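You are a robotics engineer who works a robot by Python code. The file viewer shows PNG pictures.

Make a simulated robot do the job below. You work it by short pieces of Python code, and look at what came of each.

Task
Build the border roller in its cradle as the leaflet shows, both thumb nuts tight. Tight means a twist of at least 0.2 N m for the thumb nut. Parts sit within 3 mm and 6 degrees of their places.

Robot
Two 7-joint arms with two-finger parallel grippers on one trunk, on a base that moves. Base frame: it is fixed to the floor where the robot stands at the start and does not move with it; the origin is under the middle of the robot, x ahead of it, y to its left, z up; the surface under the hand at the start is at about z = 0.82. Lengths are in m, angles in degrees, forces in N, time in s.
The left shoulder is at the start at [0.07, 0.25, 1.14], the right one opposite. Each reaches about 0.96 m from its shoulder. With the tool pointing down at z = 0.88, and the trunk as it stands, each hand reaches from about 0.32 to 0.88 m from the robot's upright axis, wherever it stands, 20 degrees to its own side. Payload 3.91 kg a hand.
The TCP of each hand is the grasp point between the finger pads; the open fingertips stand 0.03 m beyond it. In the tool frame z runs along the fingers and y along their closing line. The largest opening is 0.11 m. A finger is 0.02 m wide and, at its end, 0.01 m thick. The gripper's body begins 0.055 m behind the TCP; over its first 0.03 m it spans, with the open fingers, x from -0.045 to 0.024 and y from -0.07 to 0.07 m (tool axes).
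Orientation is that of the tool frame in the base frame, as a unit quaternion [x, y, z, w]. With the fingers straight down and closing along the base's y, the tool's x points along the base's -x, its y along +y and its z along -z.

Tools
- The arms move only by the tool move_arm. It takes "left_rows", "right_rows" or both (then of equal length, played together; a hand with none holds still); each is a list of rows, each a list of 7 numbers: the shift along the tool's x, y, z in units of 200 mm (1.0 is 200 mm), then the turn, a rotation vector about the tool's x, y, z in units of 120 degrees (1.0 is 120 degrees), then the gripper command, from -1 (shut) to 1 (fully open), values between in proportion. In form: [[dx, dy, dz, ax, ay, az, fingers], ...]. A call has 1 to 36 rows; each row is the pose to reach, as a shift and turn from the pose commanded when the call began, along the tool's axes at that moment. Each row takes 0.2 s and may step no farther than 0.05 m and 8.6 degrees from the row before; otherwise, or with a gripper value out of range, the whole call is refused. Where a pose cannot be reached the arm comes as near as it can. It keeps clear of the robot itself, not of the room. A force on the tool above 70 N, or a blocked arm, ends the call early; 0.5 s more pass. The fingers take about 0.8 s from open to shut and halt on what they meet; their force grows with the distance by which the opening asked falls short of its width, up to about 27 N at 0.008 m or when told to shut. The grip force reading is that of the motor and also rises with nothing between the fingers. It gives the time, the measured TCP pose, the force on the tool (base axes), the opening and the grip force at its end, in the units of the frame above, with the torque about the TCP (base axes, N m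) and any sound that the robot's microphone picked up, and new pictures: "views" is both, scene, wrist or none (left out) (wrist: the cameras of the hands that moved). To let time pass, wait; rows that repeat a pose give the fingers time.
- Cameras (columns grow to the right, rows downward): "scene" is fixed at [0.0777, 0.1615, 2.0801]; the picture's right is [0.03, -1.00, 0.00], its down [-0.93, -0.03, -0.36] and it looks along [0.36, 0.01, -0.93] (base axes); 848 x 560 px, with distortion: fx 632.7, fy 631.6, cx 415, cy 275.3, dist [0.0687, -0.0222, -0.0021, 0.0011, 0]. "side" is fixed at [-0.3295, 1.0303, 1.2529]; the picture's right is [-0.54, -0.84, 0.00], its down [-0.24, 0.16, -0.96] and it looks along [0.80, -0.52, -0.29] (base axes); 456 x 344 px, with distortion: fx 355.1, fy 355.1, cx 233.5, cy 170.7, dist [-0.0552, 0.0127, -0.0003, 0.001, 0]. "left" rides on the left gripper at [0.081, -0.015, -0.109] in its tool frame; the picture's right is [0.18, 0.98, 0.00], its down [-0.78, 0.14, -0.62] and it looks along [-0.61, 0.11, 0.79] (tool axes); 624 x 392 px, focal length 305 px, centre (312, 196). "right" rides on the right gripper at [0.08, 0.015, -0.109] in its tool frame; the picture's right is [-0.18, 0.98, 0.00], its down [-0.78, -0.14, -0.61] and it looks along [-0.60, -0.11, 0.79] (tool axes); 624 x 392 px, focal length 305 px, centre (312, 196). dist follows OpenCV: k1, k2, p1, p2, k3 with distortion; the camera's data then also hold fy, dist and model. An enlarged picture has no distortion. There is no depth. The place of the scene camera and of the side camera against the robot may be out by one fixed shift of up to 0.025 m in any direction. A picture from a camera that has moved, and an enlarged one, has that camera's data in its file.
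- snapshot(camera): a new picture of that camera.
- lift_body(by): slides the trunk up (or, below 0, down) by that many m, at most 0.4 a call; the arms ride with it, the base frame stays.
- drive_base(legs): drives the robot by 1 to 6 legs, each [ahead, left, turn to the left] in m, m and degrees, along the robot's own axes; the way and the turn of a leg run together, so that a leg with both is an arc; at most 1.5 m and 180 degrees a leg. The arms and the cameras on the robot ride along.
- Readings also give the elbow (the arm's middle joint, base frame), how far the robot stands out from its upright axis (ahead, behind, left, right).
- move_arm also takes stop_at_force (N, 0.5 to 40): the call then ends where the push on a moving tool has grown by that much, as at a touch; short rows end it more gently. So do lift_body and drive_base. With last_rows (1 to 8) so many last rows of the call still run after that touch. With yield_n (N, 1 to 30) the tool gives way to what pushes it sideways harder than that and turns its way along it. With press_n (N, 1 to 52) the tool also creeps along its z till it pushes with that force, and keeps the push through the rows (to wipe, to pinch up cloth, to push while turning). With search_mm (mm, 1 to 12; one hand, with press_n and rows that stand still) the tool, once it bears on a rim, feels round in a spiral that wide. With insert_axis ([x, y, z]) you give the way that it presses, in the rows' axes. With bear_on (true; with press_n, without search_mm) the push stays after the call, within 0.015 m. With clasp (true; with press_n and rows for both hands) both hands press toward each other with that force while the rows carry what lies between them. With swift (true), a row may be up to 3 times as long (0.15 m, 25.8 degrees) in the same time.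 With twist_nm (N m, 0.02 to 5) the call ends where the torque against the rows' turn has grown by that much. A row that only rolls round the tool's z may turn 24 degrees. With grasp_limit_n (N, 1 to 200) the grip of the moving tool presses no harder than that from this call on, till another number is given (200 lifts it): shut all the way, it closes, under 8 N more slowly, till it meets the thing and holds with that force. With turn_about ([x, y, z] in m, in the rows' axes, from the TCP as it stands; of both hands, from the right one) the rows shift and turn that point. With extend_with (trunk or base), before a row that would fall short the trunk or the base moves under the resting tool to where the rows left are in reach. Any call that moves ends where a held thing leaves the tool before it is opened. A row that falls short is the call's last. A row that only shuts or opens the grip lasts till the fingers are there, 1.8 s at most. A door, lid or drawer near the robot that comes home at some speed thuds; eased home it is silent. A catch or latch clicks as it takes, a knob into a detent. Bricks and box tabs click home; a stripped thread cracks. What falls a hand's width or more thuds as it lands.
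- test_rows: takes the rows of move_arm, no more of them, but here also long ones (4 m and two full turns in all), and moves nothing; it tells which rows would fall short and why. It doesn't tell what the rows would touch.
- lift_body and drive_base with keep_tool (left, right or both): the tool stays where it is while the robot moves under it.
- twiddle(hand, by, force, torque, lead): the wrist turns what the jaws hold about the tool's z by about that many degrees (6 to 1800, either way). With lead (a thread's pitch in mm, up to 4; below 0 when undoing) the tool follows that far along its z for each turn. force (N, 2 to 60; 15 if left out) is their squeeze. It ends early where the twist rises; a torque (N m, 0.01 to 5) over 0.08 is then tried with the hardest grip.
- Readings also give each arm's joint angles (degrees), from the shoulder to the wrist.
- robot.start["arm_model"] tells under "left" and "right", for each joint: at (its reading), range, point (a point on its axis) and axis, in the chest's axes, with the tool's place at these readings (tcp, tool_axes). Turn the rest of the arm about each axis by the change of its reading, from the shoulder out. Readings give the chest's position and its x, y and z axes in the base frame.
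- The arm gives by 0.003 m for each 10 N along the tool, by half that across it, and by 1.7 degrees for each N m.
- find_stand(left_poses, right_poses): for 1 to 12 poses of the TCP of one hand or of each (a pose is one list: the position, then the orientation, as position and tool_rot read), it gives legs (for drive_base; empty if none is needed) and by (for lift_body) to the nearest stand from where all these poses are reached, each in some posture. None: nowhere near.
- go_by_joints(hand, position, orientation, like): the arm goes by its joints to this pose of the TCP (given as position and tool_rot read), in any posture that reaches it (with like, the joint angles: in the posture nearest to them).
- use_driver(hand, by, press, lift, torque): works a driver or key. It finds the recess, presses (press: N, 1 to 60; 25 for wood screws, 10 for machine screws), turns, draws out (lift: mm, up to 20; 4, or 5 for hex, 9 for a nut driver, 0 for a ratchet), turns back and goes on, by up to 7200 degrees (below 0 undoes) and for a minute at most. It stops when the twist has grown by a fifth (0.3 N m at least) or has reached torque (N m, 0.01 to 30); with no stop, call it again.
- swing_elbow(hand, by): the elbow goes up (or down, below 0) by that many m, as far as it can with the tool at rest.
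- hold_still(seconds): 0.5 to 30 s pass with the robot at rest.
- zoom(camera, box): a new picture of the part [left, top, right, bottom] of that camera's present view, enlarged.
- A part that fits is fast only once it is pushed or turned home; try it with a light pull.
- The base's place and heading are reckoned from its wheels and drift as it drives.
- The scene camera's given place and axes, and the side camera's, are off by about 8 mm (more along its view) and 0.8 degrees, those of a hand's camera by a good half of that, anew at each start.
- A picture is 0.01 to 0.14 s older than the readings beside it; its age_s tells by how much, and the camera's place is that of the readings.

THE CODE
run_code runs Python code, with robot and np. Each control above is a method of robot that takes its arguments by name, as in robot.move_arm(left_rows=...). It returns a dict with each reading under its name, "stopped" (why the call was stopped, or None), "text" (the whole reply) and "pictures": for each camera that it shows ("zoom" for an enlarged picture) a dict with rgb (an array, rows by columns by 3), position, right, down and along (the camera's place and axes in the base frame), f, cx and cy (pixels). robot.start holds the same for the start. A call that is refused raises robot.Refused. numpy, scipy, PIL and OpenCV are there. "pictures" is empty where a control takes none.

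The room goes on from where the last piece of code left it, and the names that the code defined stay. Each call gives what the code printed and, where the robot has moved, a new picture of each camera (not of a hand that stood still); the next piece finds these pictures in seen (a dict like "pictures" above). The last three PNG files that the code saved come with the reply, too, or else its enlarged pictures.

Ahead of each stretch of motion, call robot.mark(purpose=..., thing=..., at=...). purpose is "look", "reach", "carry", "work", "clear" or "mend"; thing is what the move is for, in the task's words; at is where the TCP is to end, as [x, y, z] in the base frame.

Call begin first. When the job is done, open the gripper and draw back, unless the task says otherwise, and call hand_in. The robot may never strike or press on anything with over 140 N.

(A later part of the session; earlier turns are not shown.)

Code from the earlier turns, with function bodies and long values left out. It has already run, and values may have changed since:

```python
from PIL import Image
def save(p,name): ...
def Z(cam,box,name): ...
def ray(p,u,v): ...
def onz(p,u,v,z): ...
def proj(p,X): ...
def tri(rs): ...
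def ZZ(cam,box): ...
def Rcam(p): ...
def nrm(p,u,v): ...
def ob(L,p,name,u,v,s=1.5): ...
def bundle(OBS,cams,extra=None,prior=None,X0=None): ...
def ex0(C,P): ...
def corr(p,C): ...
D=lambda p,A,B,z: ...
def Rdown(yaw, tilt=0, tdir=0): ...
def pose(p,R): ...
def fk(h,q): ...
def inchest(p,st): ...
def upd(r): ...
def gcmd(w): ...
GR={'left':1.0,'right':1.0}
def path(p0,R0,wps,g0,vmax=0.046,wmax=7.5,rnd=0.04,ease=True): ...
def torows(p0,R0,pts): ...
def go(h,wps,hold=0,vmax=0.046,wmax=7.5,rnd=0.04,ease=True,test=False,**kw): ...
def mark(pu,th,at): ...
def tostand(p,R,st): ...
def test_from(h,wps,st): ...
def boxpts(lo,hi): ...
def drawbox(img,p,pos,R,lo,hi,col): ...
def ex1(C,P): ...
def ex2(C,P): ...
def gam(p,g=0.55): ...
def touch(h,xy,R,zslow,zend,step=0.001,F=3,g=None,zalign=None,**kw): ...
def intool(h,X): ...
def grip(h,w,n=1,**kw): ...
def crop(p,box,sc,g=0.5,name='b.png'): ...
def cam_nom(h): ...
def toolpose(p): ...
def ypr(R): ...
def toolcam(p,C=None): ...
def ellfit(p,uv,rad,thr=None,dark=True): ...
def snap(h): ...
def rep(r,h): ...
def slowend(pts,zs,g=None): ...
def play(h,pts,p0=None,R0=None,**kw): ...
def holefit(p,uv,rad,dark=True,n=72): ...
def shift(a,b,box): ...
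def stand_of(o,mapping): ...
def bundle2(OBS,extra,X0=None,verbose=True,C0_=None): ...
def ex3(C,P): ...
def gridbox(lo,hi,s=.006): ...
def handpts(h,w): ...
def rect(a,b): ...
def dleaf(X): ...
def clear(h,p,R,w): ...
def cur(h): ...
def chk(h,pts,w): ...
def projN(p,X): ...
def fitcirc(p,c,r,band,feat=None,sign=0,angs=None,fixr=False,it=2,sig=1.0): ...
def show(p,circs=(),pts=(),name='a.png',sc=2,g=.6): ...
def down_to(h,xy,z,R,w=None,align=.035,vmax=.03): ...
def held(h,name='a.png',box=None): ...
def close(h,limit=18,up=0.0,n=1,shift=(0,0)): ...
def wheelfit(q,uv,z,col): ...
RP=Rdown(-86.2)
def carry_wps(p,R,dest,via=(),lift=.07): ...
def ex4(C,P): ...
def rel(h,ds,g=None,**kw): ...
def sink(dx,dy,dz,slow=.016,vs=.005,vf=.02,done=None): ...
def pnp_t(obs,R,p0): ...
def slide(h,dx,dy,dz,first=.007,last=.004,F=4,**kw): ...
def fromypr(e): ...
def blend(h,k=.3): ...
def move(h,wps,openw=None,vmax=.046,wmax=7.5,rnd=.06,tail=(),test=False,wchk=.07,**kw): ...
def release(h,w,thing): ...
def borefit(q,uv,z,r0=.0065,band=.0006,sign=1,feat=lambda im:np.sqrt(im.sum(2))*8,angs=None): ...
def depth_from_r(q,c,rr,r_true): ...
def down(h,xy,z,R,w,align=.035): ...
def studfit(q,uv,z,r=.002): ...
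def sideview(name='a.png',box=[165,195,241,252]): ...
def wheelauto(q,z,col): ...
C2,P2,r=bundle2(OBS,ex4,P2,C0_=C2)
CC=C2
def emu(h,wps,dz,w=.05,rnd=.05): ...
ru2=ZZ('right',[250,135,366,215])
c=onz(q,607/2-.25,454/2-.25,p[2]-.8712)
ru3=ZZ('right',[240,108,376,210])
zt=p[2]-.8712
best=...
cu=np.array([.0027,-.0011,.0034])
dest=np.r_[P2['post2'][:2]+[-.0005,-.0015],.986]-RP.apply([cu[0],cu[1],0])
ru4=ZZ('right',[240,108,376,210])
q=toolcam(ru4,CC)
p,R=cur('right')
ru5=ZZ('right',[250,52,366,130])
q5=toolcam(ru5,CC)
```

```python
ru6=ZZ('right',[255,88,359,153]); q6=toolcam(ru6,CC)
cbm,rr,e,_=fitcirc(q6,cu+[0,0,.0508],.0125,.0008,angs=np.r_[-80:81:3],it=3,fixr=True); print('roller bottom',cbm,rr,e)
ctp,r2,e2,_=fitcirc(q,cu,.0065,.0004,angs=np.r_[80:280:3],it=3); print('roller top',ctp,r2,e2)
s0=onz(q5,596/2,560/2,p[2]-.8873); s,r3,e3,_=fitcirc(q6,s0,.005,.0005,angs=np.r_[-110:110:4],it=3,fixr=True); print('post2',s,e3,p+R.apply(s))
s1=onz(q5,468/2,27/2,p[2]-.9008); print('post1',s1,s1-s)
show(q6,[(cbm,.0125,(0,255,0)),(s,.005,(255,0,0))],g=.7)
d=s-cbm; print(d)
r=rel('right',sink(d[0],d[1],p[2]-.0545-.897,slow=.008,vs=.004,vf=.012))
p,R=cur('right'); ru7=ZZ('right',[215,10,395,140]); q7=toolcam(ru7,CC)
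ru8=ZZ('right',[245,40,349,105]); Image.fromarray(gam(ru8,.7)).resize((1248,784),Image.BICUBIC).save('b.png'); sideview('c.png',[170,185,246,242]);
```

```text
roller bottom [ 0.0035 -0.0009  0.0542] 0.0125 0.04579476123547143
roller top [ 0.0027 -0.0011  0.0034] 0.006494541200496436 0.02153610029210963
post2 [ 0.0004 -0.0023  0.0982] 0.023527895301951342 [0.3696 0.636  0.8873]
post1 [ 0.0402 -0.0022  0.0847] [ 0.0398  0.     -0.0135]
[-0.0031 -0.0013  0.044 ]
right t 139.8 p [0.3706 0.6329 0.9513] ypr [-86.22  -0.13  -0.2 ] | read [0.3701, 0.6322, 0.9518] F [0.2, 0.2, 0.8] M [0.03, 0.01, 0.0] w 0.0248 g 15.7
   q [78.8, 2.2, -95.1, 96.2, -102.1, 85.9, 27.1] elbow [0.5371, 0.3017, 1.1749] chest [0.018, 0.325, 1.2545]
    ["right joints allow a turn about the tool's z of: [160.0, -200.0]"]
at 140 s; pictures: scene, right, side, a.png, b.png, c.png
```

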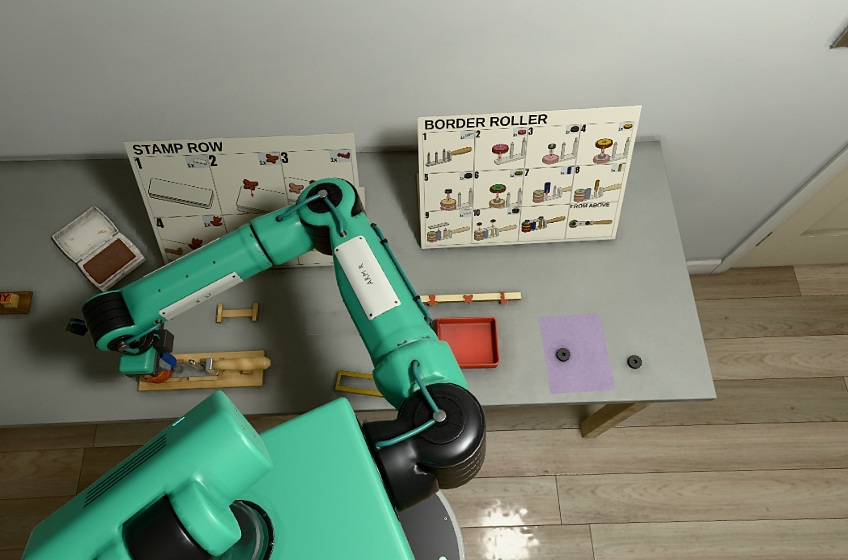

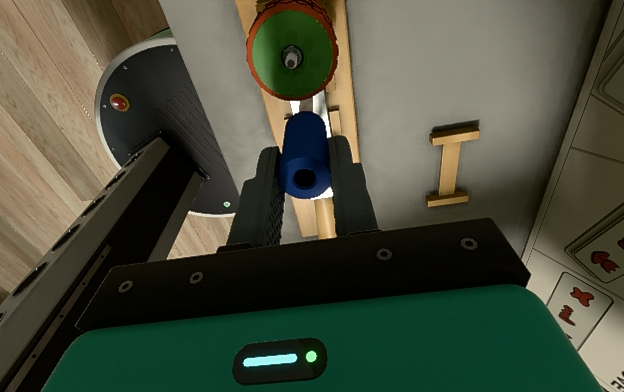

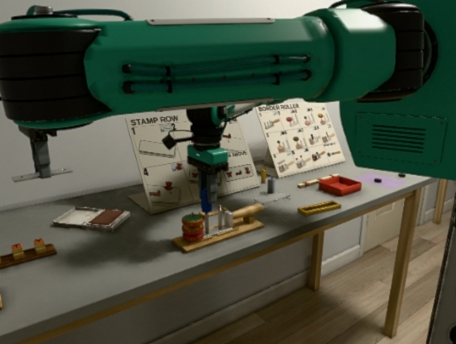

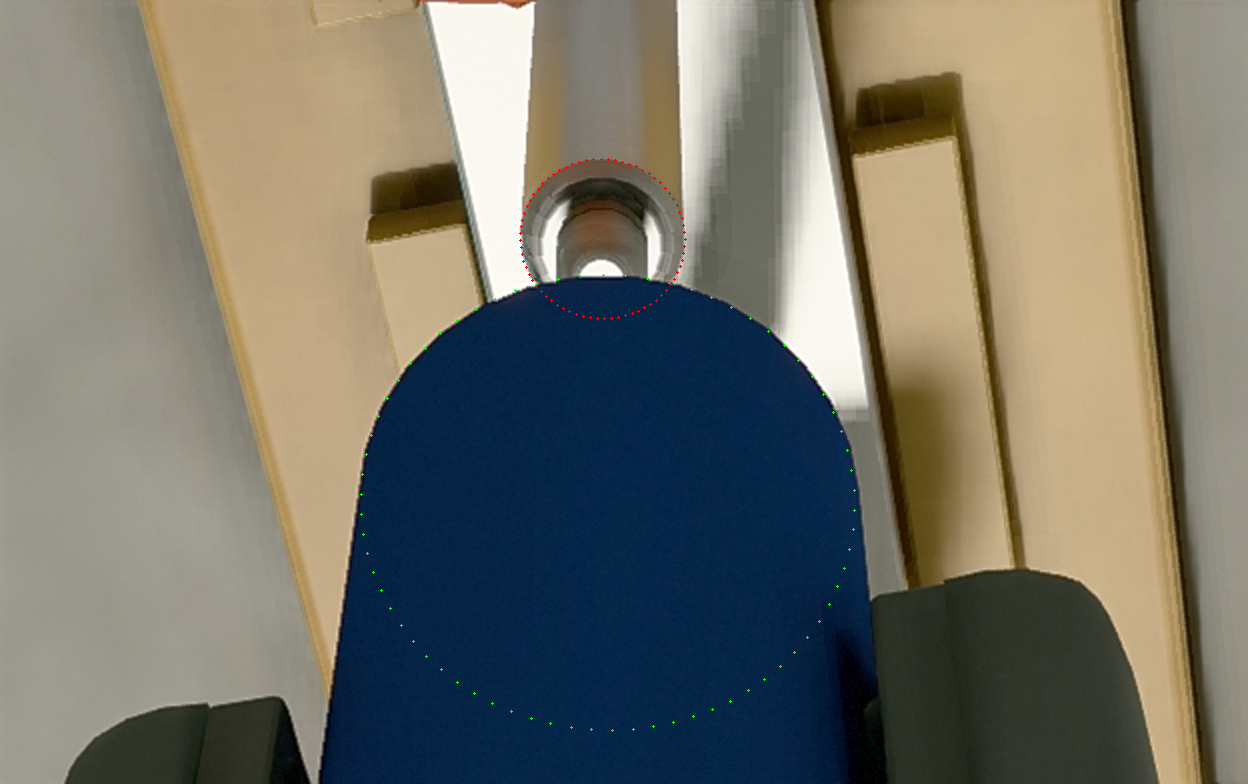

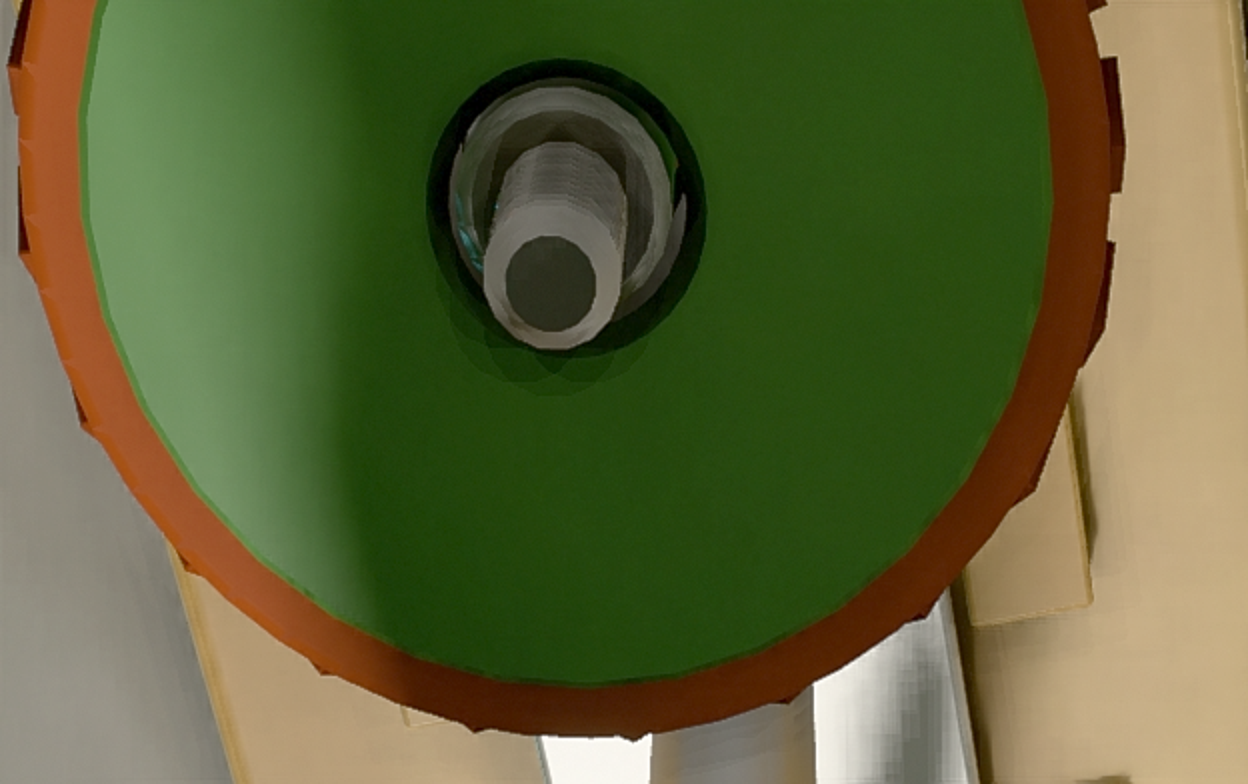

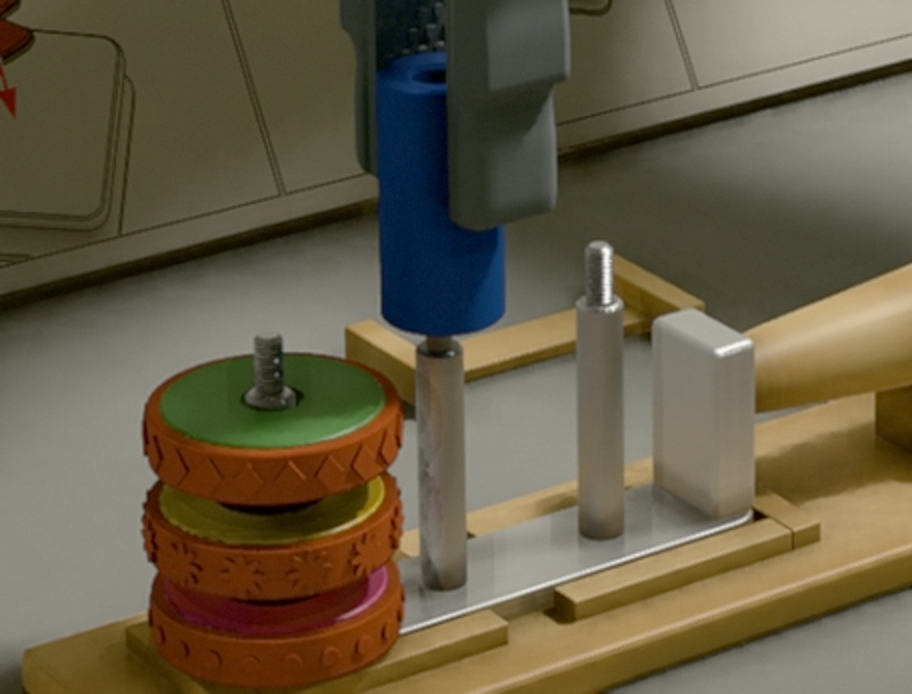

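```python
q8=toolcam(ru8,CC); s1b=studfit(q8,(550.5,284),p[2]-.9008); s2=s1b-[.0399,0.0,0]; d=s2-cbm; print(s1b,s2,d, 'side-view lateral',R.apply([d[0],d[1],0])@np.array([-.49,-.87,0]))
cg,rr,e=wheelfit(q7,proj(q7,s1b+[0,0,.0135]),p[2]-.8865,'green'); print(cg,rr,e, depth_from_r(q7,cg,rr,.02248))
```

```text
[ 0.0436 -0.0009  0.0505] [ 0.0037 -0.0009  0.0505] [ 0.0003  0.0001 -0.0037] side-view lateral -0.0002619433479818856
[ 0.0433 -0.0009  0.0648] 0.02244775318906327 0.044206683889938654 [ 0.0433 -0.0009  0.0651]
at 140 s; pictures: none, as the robot has not moved
```

```python
mark('work','blue roller',(p[0],p[1],.891))
r=slide('right',.0007,.0002,.065,first=.015,last=.008,F=7); sideview();
```

```text
right t 145.4 p [0.3721 0.6338 0.8916] ypr [-86.21  -0.17  -0.06] | read [0.3709, 0.6332, 0.893] F [0.8, 0.0, -0.2] M [0.01, -0.03, 0.02] w 0.0248 g 15.2
   q [74.4, 1.7, -99.1, 92.7, -106.6, 81.6, 25.7] elbow [0.5327, 0.3031, 1.1448] chest [0.0179, 0.325, 1.2544]
    ["right joints allow a turn about the tool's z of: [170.0, -200.0]", "stopped in row 25 (right hand): the force on the tool changed by as much as was asked; the commanded pose now lies on the row's line, as far along as the tool got"]
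at 145 s; pictures: scene, right, side, a.png
```

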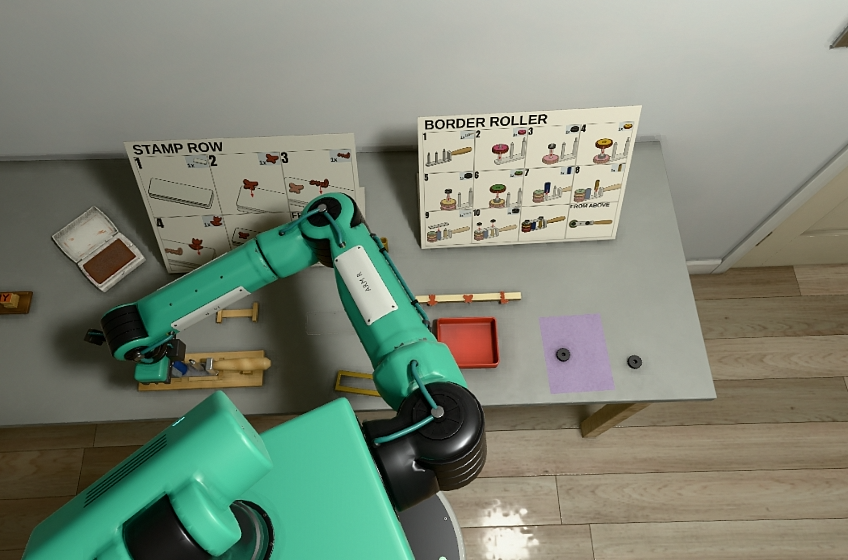

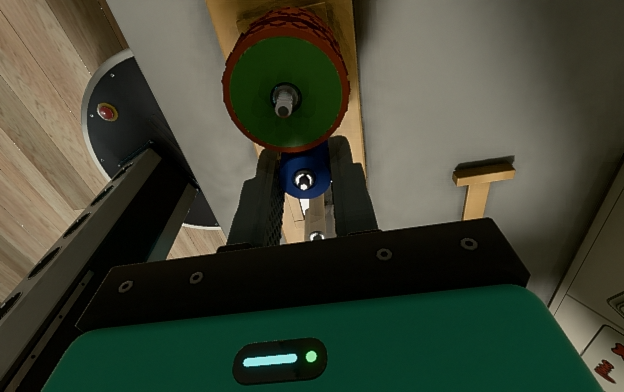

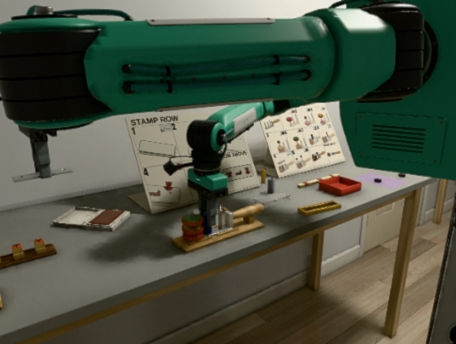

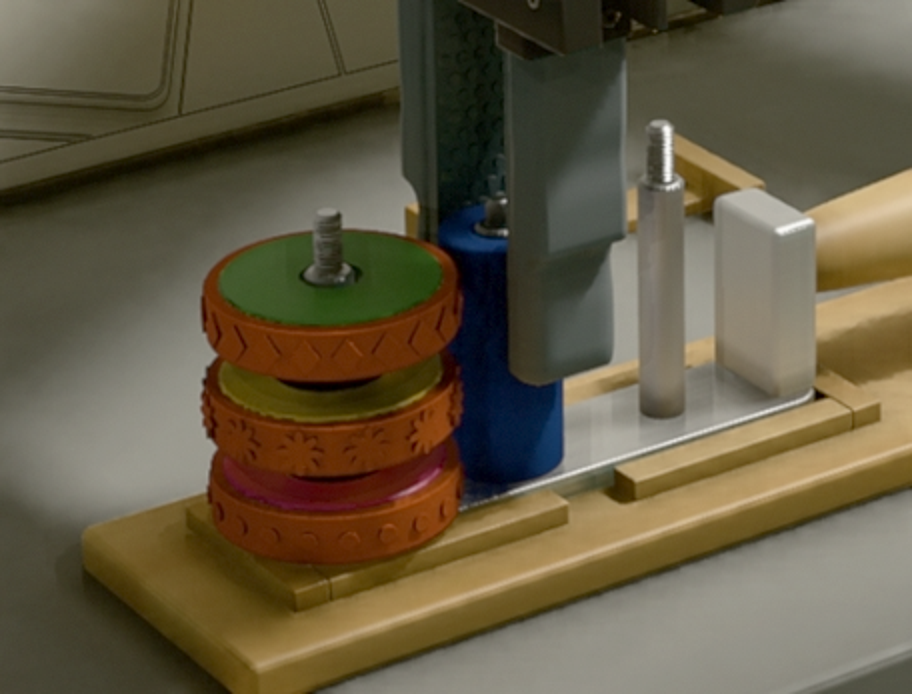

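```python
br=P2['brass']
for y in(-96,-93,-90,-87,-84):
    R=Rdown(y); print(y,[clear('right',np.r_[br[:2],z]-R.apply([.0036,-.0014,0]),R,.032) for z in(.880,.885,.94)])
p,R=cur('right'); Rb=Rdown(-89); hb=np.r_[br[:2],.945]-Rb.apply([.0036,-.0014,0])
wps=[(np.r_[p[:2],.995],None,.036),((.52,.33,1.0),None,.034),((.615,.25,.985),Rb,.032),(hb,Rb,.032)]
move('right',wps+[(np.r_[hb[:2],.881],Rb,.032)],openw=.035,test=True,rnd=.05,wchk=.035);
```

```text
-96 [array([0.0422, 0.005 ]), array([0.0427, 0.0075]), array([0.0559, 0.0309])]
-93 [array([0.0448, 0.0095]), array([0.0452, 0.012 ]), array([0.0571, 0.0277])]
-90 [array([0.0477, 0.0142]), array([0.048 , 0.0167]), array([0.0586, 0.0247])]
-87 [array([0.0507, 0.0189]), array([0.0509, 0.0202]), array([0.0604, 0.0218])]
-84 [array([0.0529, 0.0179]), array([0.054 , 0.0178]), array([0.0625, 0.0191])]
18 every row is in reach leaflets [0.0487 0.0162]
at 145 s; pictures: scene, side
```

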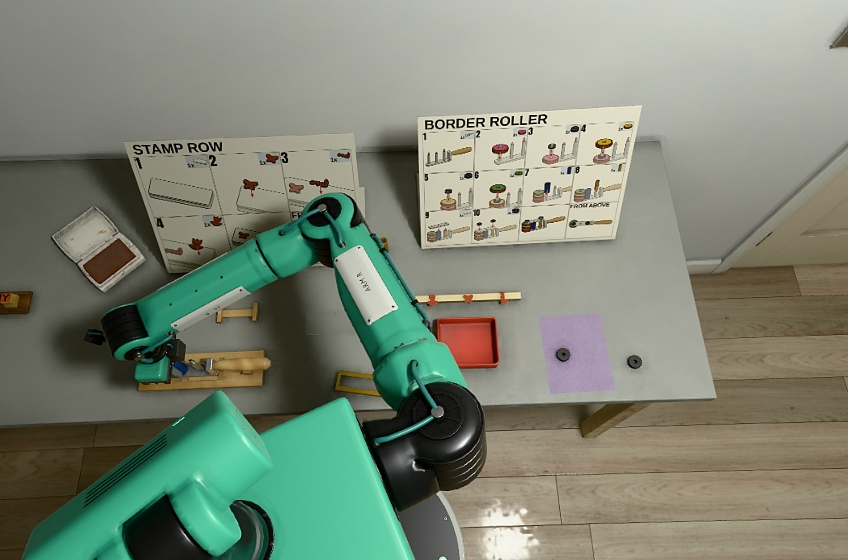

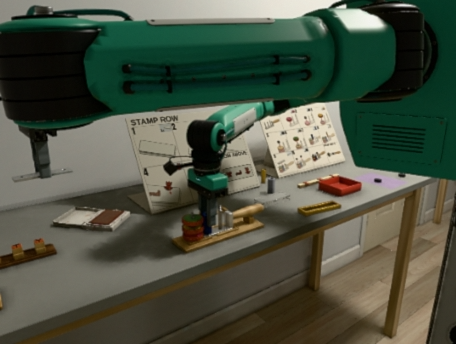

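```python
release('right',.035,'blue roller')
p,R=cur('right'); hb=np.r_[br[:2],.945]-RP.apply([.0036,-.0014,0])
mark('reach','brass sleeve',np.r_[hb[:2],.881])
r=move('right',[(np.r_[p[:2],.995],None,.036),((.52,.33,1.0),None,.034),((.615,.25,.985),RP,.032),(hb,RP,.032)],rnd=.05,wchk=.035)
uv=proj(corr(snap('right'),CC),br); rv1=ZZ('right',[int(v) for v in(uv[0]-52,uv[1]-40,uv[0]+52,uv[1]+25)]); q=corr(rv1,CC)
c,rr,e,_=fitcirc(q,br,.0065,.001,feat=lambda im:im[...,0],sign=1,it=3); print(c,rr,e,br)
show(q,[(c,rr,(0,255,0))],g=.6,sc=1); sideview('b.png');
z=ZZ('scene',[310,170,451,290]); save(z,'c.png')
```

```text
open 0.0349 [-0.1, -0.5, 1.2] None
16 every row is in reach leaflets [0.0623 0.022 ]
right t 150.0 p [0.6529 0.2436 0.9483] ypr [-86.13  -0.09  -0.07] | read [0.6524, 0.2428, 0.9488] F [-0.3, -0.2, 0.7] M [0.04, -0.04, 0.03] w 0.0324 g 0.1
   q [79.3, 62.4, -93.8, 107.4, -99.0, 78.8, -21.9] elbow [0.5185, -0.0988, 1.2136] chest [0.0189, 0.3225, 1.2551]
    ["right joints allow a turn about the tool's z of: [190.0, -150.0]"]
[0.6465 0.2476 0.8704] 0.0064926266463835305 0.018116991185653655 [0.6478 0.2475 0.8704]
at 150 s; pictures: scene, right, side, a.png, b.png, c.png
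```

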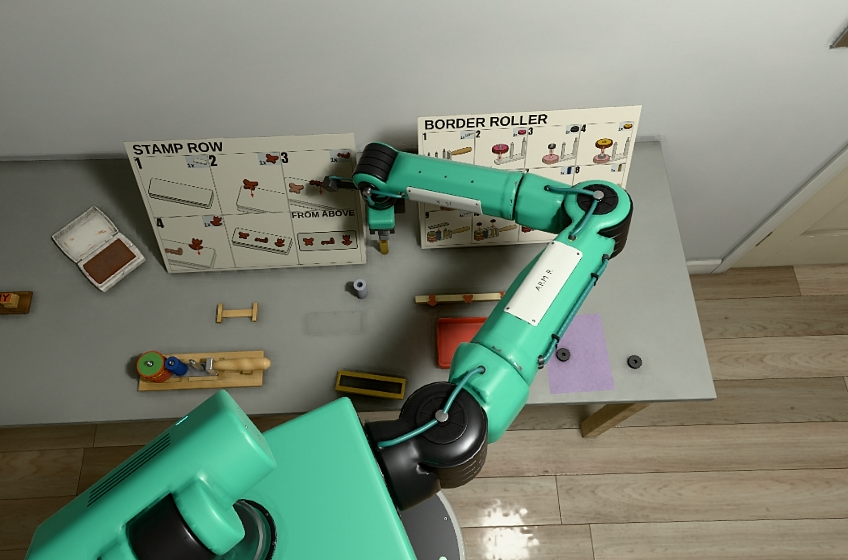

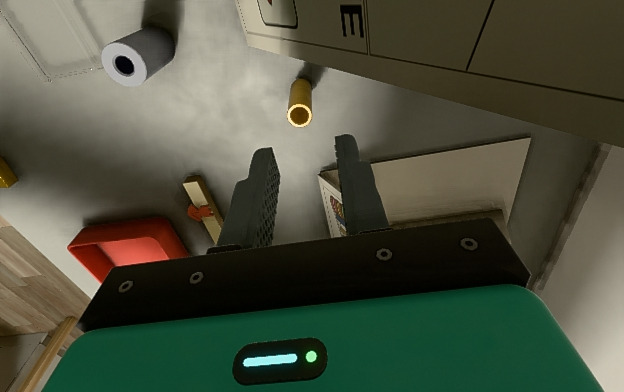

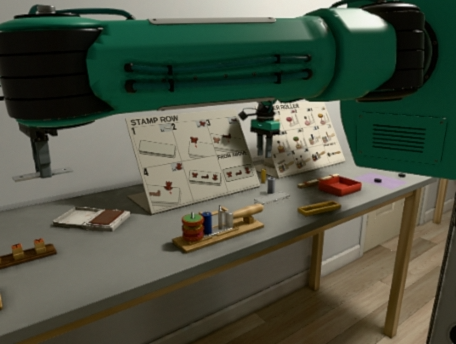

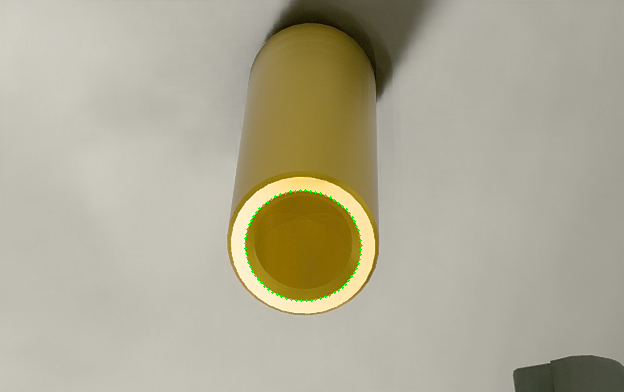

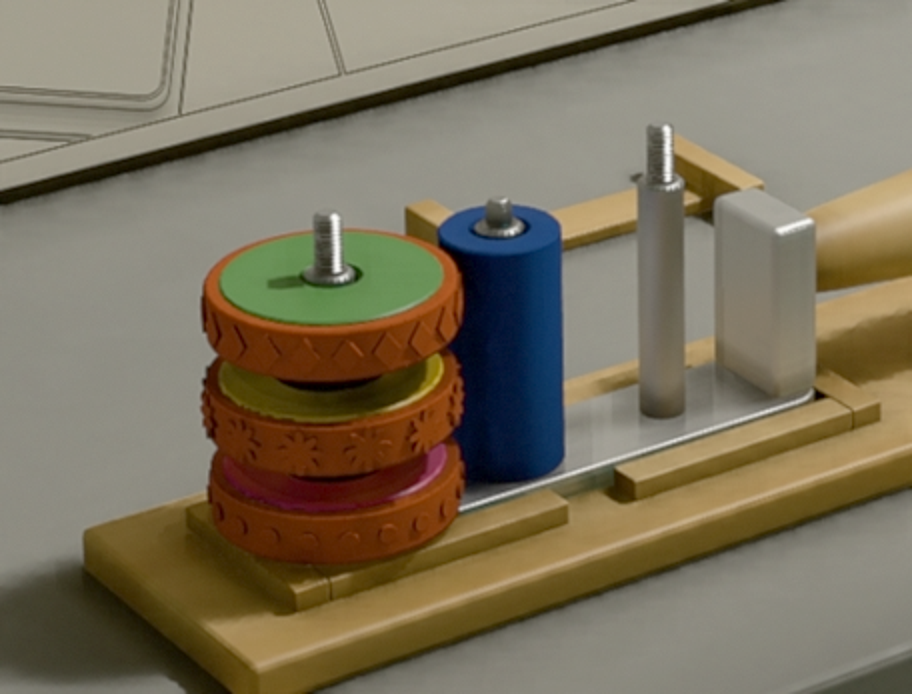

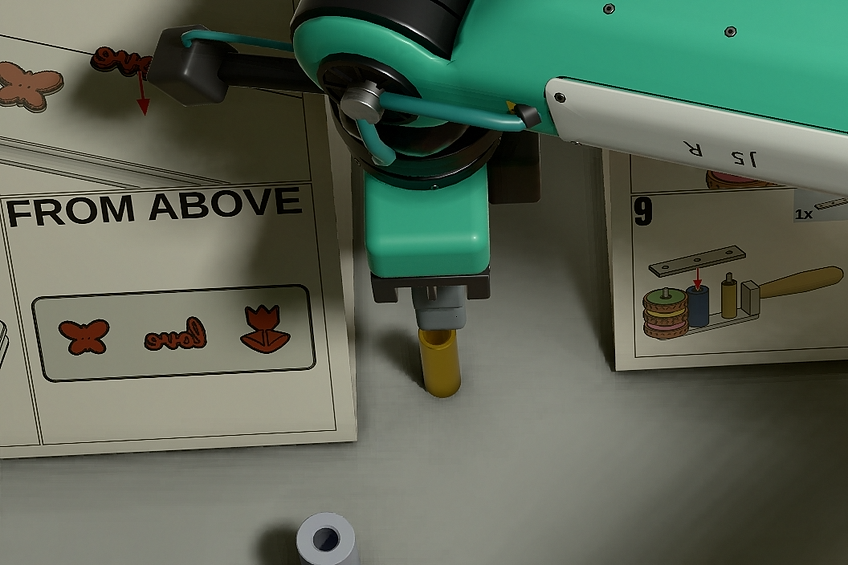

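```python
r=down('right',c-RP.apply([.002,0,0]),.881,RP,.032,align=.04)
rv2=ZZ('right',[255,138,359,203]); q=toolcam(rv2,CC); p,R=cur('right')
best=None
for x in np.arange(-.003,.007,.001):
  for y in np.arange(-.004,.002,.001):
    cc,rr,e,_=fitcirc(q,[x,y,p[2]-.8704],.0065,.0007,feat=lambda im:im[...,0],sign=1,it=2)
    sc=e+abs(rr-.0065)*300
    if best is None or sc<best[3]: best=(cc,rr,e,sc)
print(best); cv=best[0]; show(q,[(cv,best[1],(0,255,0))],g=.6)
```

```text
5 every row is in reach leaflets [0.0529 0.0184]
right t 151.3 p [0.643  0.2474 0.879 ] ypr [-86.07  -0.01  -0.1 ] | read [0.6426, 0.2465, 0.8799] F [-0.1, 0.0, 0.1] M [0.02, 0.03, -0.05] w 0.0324 g 0.1
   q [74.1, 60.0, -97.7, 104.9, -104.0, 71.5, -20.2] elbow [0.5229, -0.0833, 1.1961] chest [0.0188, 0.3226, 1.2548]
    ["right joints allow a turn about the tool's z of: [190.0, -150.0]"]
(array([ 0.0012, -0.0022,  0.0086]), np.float64(0.006470951110600734), 0.04300039273076811, np.float64(0.05171505955054774))
at 151 s; pictures: scene, right, side, a.png
```

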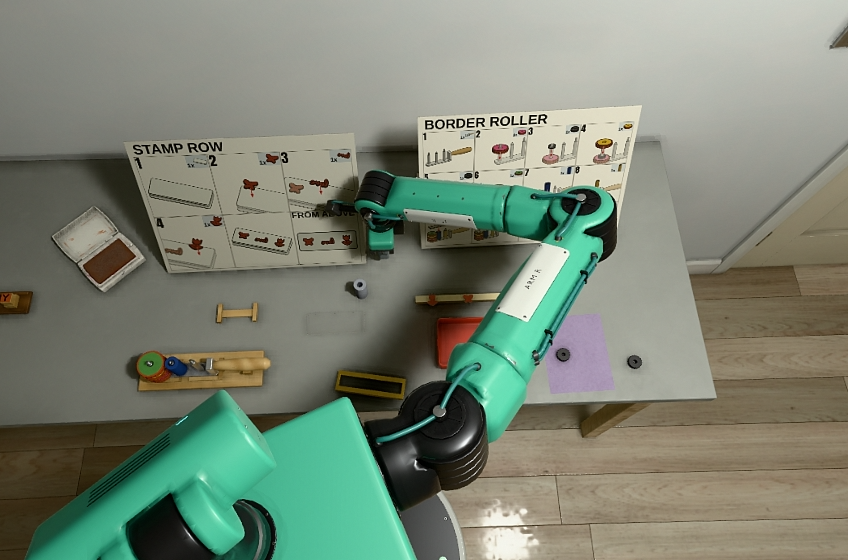

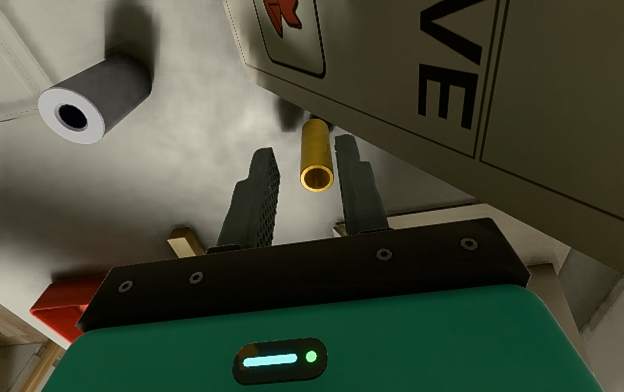

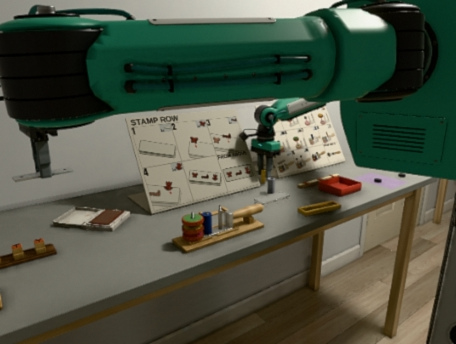

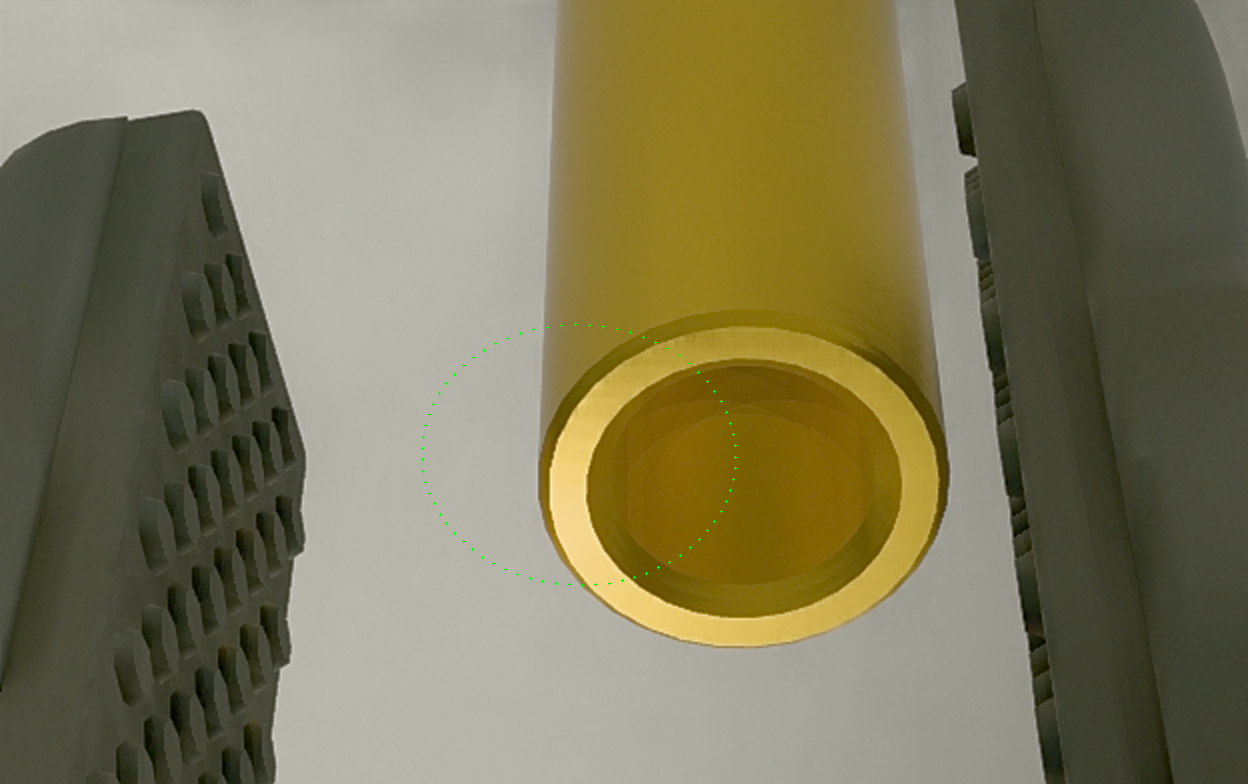

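```python
cv,rr,e,_=fitcirc(q,onz(q,745/2,488/2,p[2]-.8704),.0065,.0007,feat=lambda im:im[...,0],sign=1,it=2); print(cv,rr,e)
dy=cv[1]+.0013; dx=cv[0]-.001
rows=[[dx/.2*k,dy/.2*k,0,0,0,0,GR['right']] for k in(.6,1)]+[[dx/.2,dy/.2,0,0,0,0,-1]]
r=upd(robot.move_arm(right_rows=[[float(v) for v in w] for w in rows],grasp_limit_n=16)); GR['right']=-1; rep(r,'right')
rv3=ZZ('right',[240,108,376,210]); q=toolcam(rv3,CC); p,R=cur('right')
def sleevetop(q,z):
    best=None
    for x in np.arange(-.003,.007,.001):
        cc,rr,e,_=fitcirc(q,[x,-.0012,z],.0065,.0007,feat=lambda im:im[...,0],sign=1,it=2); sc=e+abs(rr-.0065)*300
        if best is None or sc<best[3]: best=(cc,rr,e,sc)
    return best
b=sleevetop(q,p[2]-.8704); print(b); cv=b[0]
show(q,[(cv,b[1],(0,255,0)),(cv+[0,0,.0505],.0085,(255,0,0))],g=.6)
```

```text
[-0.0017  0.0042  0.0086] 0.006538636493539358 0.012776085844008092
right t 153.0 p [0.6494 0.2425 0.8785] ypr [-86.16   0.01  -0.27] | read [0.6482, 0.2416, 0.8784] F [0.0, -0.9, 2.1] M [-0.01, -0.01, 0.0] w 0.0155 g 15.2
   q [74.1, 60.1, -97.4, 103.9, -103.4, 71.6, -21.4] elbow [0.5207, -0.0877, 1.1937] chest [0.0186, 0.3224, 1.2549]
    ["right joints allow a turn about the tool's z of: [190.0, -150.0]"]
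(array([ 0.0032, -0.0013,  0.0081]), np.float64(0.006531441444000714), 0.03278972391547805, np.float64(0.042222157115692216))
at 153 s; pictures: scene, right, side, a.png
```

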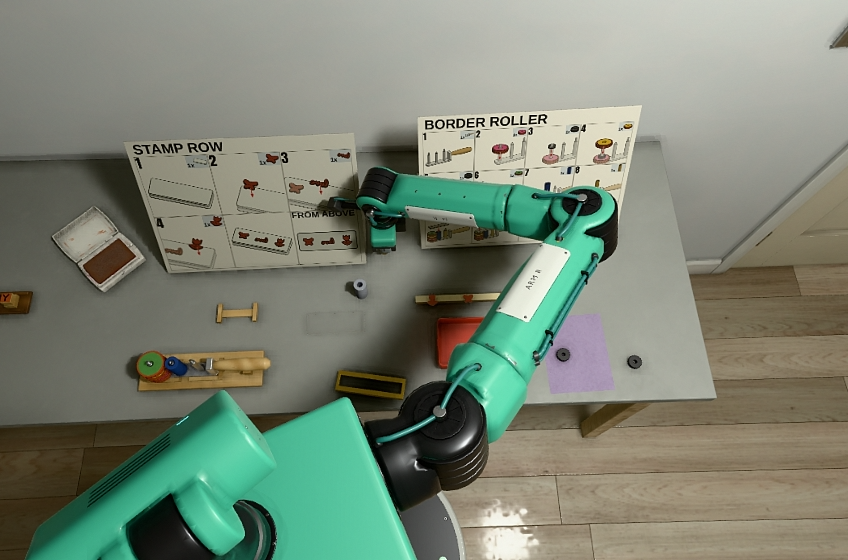

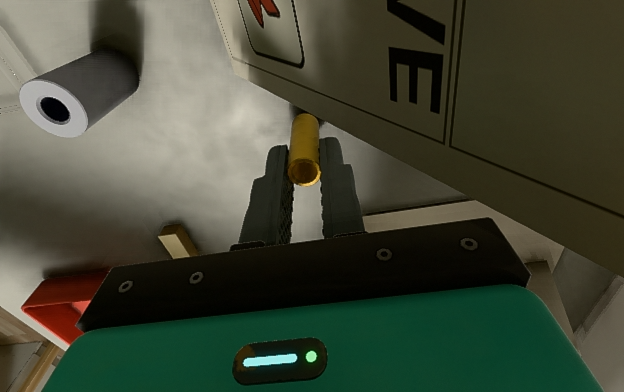

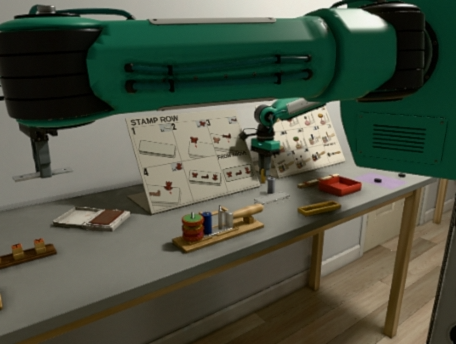

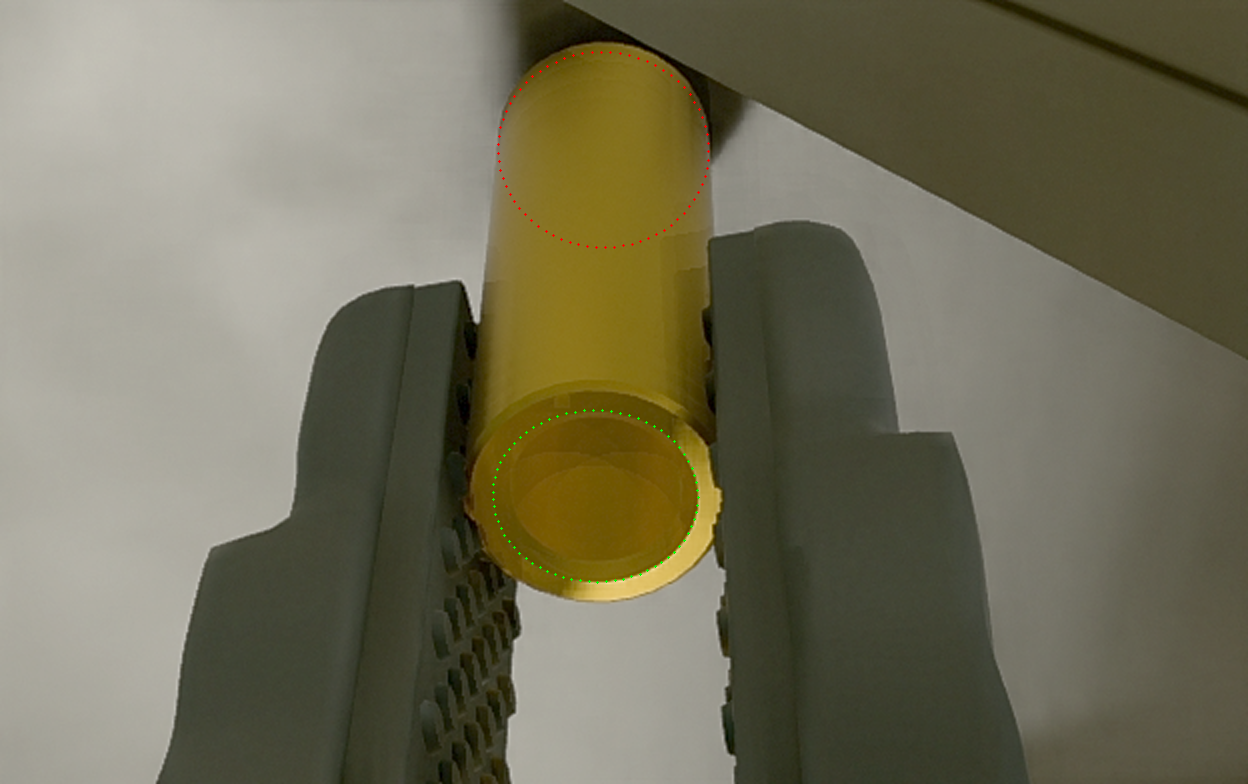

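```python
p,R=cur('right'); dest=np.r_[P2['post3'][:2]+[0,-.0015],.99]-RP.apply([cv[0],cv[1],0])
mark('carry','brass sleeve',(dest[0],dest[1],.895))
r=move('right',[(p+[-.008,0,.085],None,None),((.585,.26,.995),None,None),(dest,RP,None)],rnd=.05,vmax=.043,wchk=.02)
rv4=ZZ('right',[255,85,359,190]); q=toolcam(rv4,CC); p,R=cur('right')
b=sleevetop(q,.0081); print(b); cv=b[0]
rv5=ZZ('right',[255,75,359,140]); q5=toolcam(rv5,CC)
cbm,rr,e,_=fitcirc(q5,cv+[.0005,0,.0505],.0085,.001,angs=np.r_[-80:81:3],it=3,fixr=True); print('bottom',cbm,rr,e)
show(q,[(cv,b[1],(0,255,0)),(cbm,.0085,(255,0,0))],g=.6)
show(q5,[(R.inv().apply(P2['post3']-p),.002,(255,0,0)),(cbm,.0085,(0,255,0))],name='b.png',g=.7)
```

```text
15 every row is in reach leaflets [0.0512 0.021 ]
right t 157.0 p [0.3757 0.5945 0.988 ] ypr [-86.2    0.06  -0.1 ] | read [0.3744, 0.5931, 0.9883] F [-0.2, 0.4, -0.1] M [0.01, 0.01, 0.01] w 0.0154 g 14.9
   q [80.7, 7.5, -92.5, 104.2, -99.9, 88.7, 29.1] elbow [0.5543, 0.2666, 1.1929] chest [0.0184, 0.3251, 1.2575]
    ["right joints allow a turn about the tool's z of: [150.0, -200.0]"]
(array([ 0.0014, -0.0006,  0.0081]), np.float64(0.006520892747465077), 0.007356960802580599, np.float64(0.013624785042103838))
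bottom [ 0.0034 -0.0009  0.0586] 0.0085 0.011039700067516426
at 157 s; pictures: scene, right, side, a.png, b.png
```

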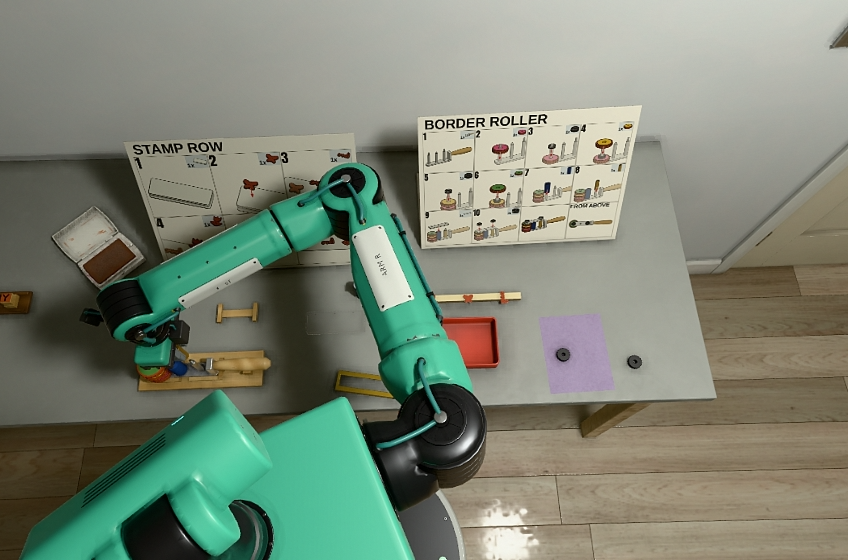

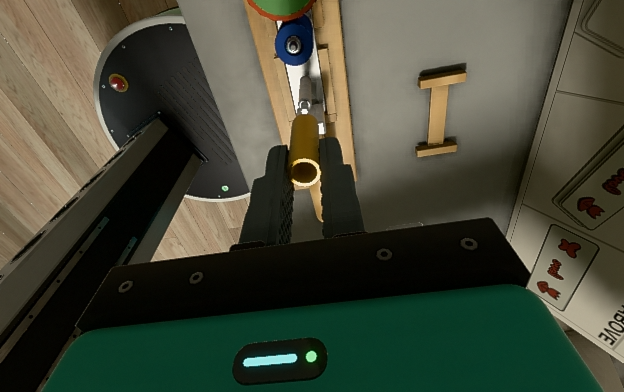

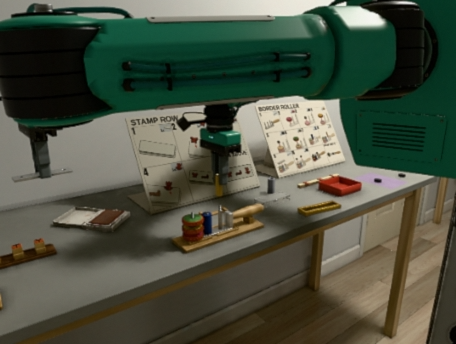

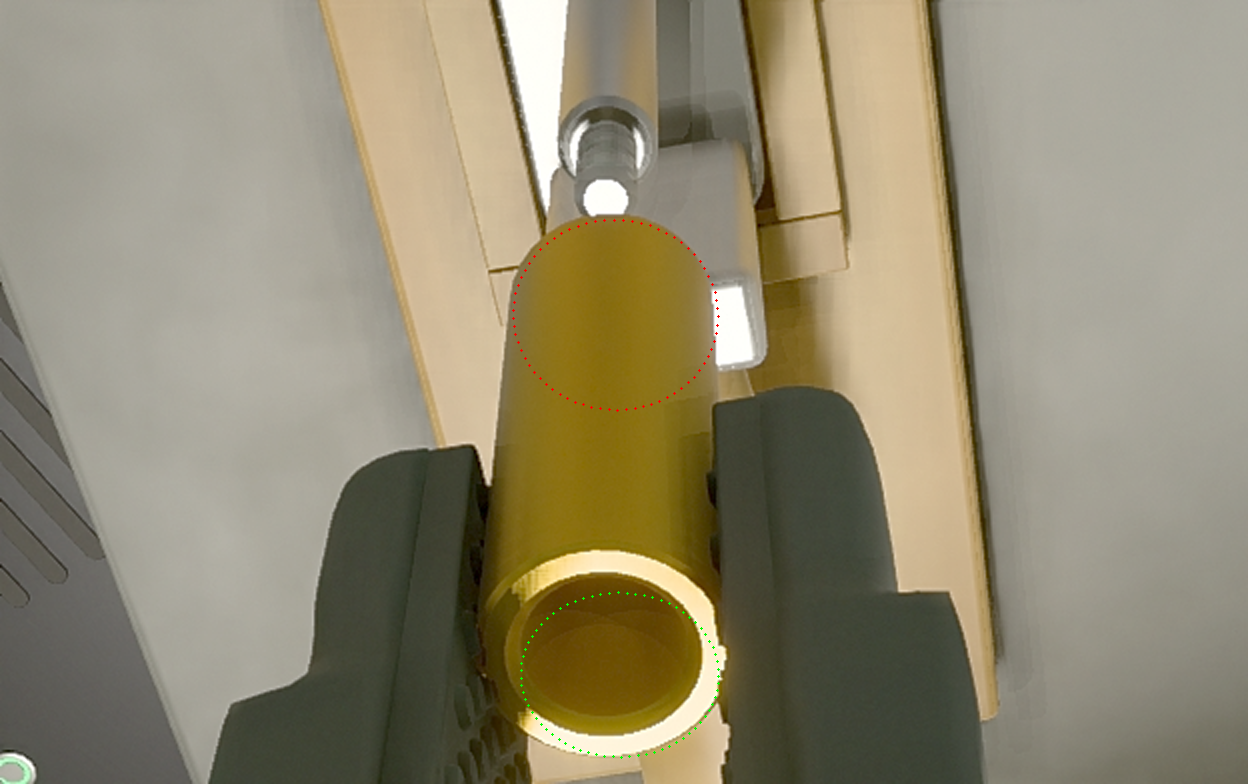

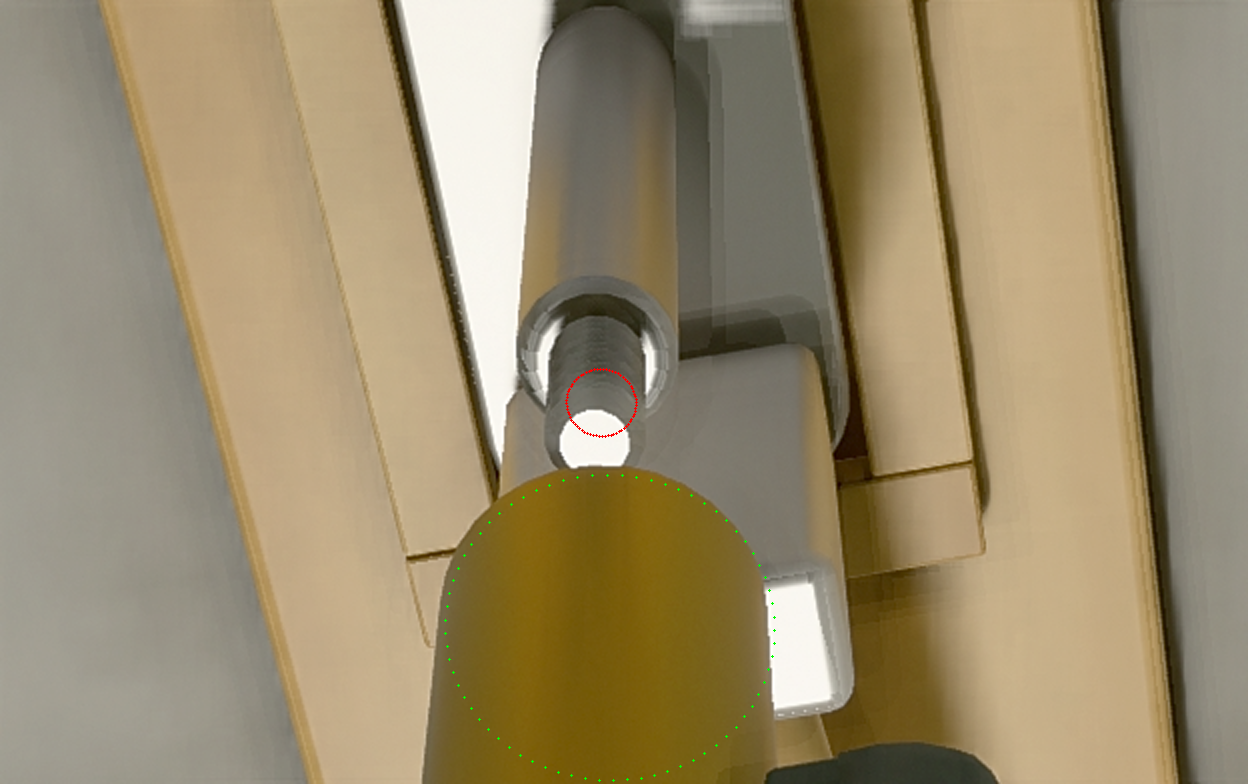

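```python
cv,rr,e,_=fitcirc(q,[.0032,-.0013,.0081],.0065,.0004,feat=lambda im:im[...,0],sign=1,it=2,angs=np.r_[-40:220:3]); print('top',cv,rr,e)
cbm,r2,e,_=fitcirc(q5,[.0034,-.0013,.0598],.0085,.0005,angs=np.r_[-85:86:3],it=3); print('bottom',cbm,r2,e)
st=studfit(q5,(595,442),p[2]-.9007); print('stud',st,p+R.apply(st))
show(q,[(cv,rr,(0,255,0)),(cbm,r2,(255,0,0))],g=.6)
d=st-np.array([(cv[0]+cbm[0])/2,cbm[1],0]); print(d)
r=rel('right',sink(d[0],d[1],p[2]-.0590-.8925,slow=.012,vs=.004,vf=.012))
p,R=cur('right'); rv6=ZZ('right',[250,30,366,130]); Image.fromarray(gam(rv6,.7)).resize((1248,784),Image.BICUBIC).save('b.png'); sideview('c.png',[180,180,256,237]);
```

```text
top [ 0.0032 -0.0012  0.0081] 0.006434653365136119 0.02390004015316756
bottom [ 0.0034 -0.0012  0.0598] 0.008559626231530146 0.01605385787178254
stud [ 0.002  -0.0023  0.0873] [0.3731 0.5961 0.9007]
[-0.0013 -0.0011  0.0873]
right t 158.5 p [0.3744 0.5939 0.9508] ypr [-86.18   0.11  -0.21] | read [0.3734, 0.5928, 0.951] F [0.5, -0.3, -0.5] M [0.0, 0.03, 0.01] w 0.0154 g 14.3
   q [77.9, 7.5, -95.2, 103.0, -103.2, 86.2, 28.6] elbow [0.5518, 0.2655, 1.1742] chest [0.0185, 0.325, 1.2575]
    ["right joints allow a turn about the tool's z of: [150.0, -200.0]"]
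at 159 s; pictures: scene, right, side, a.png, b.png, c.png
```

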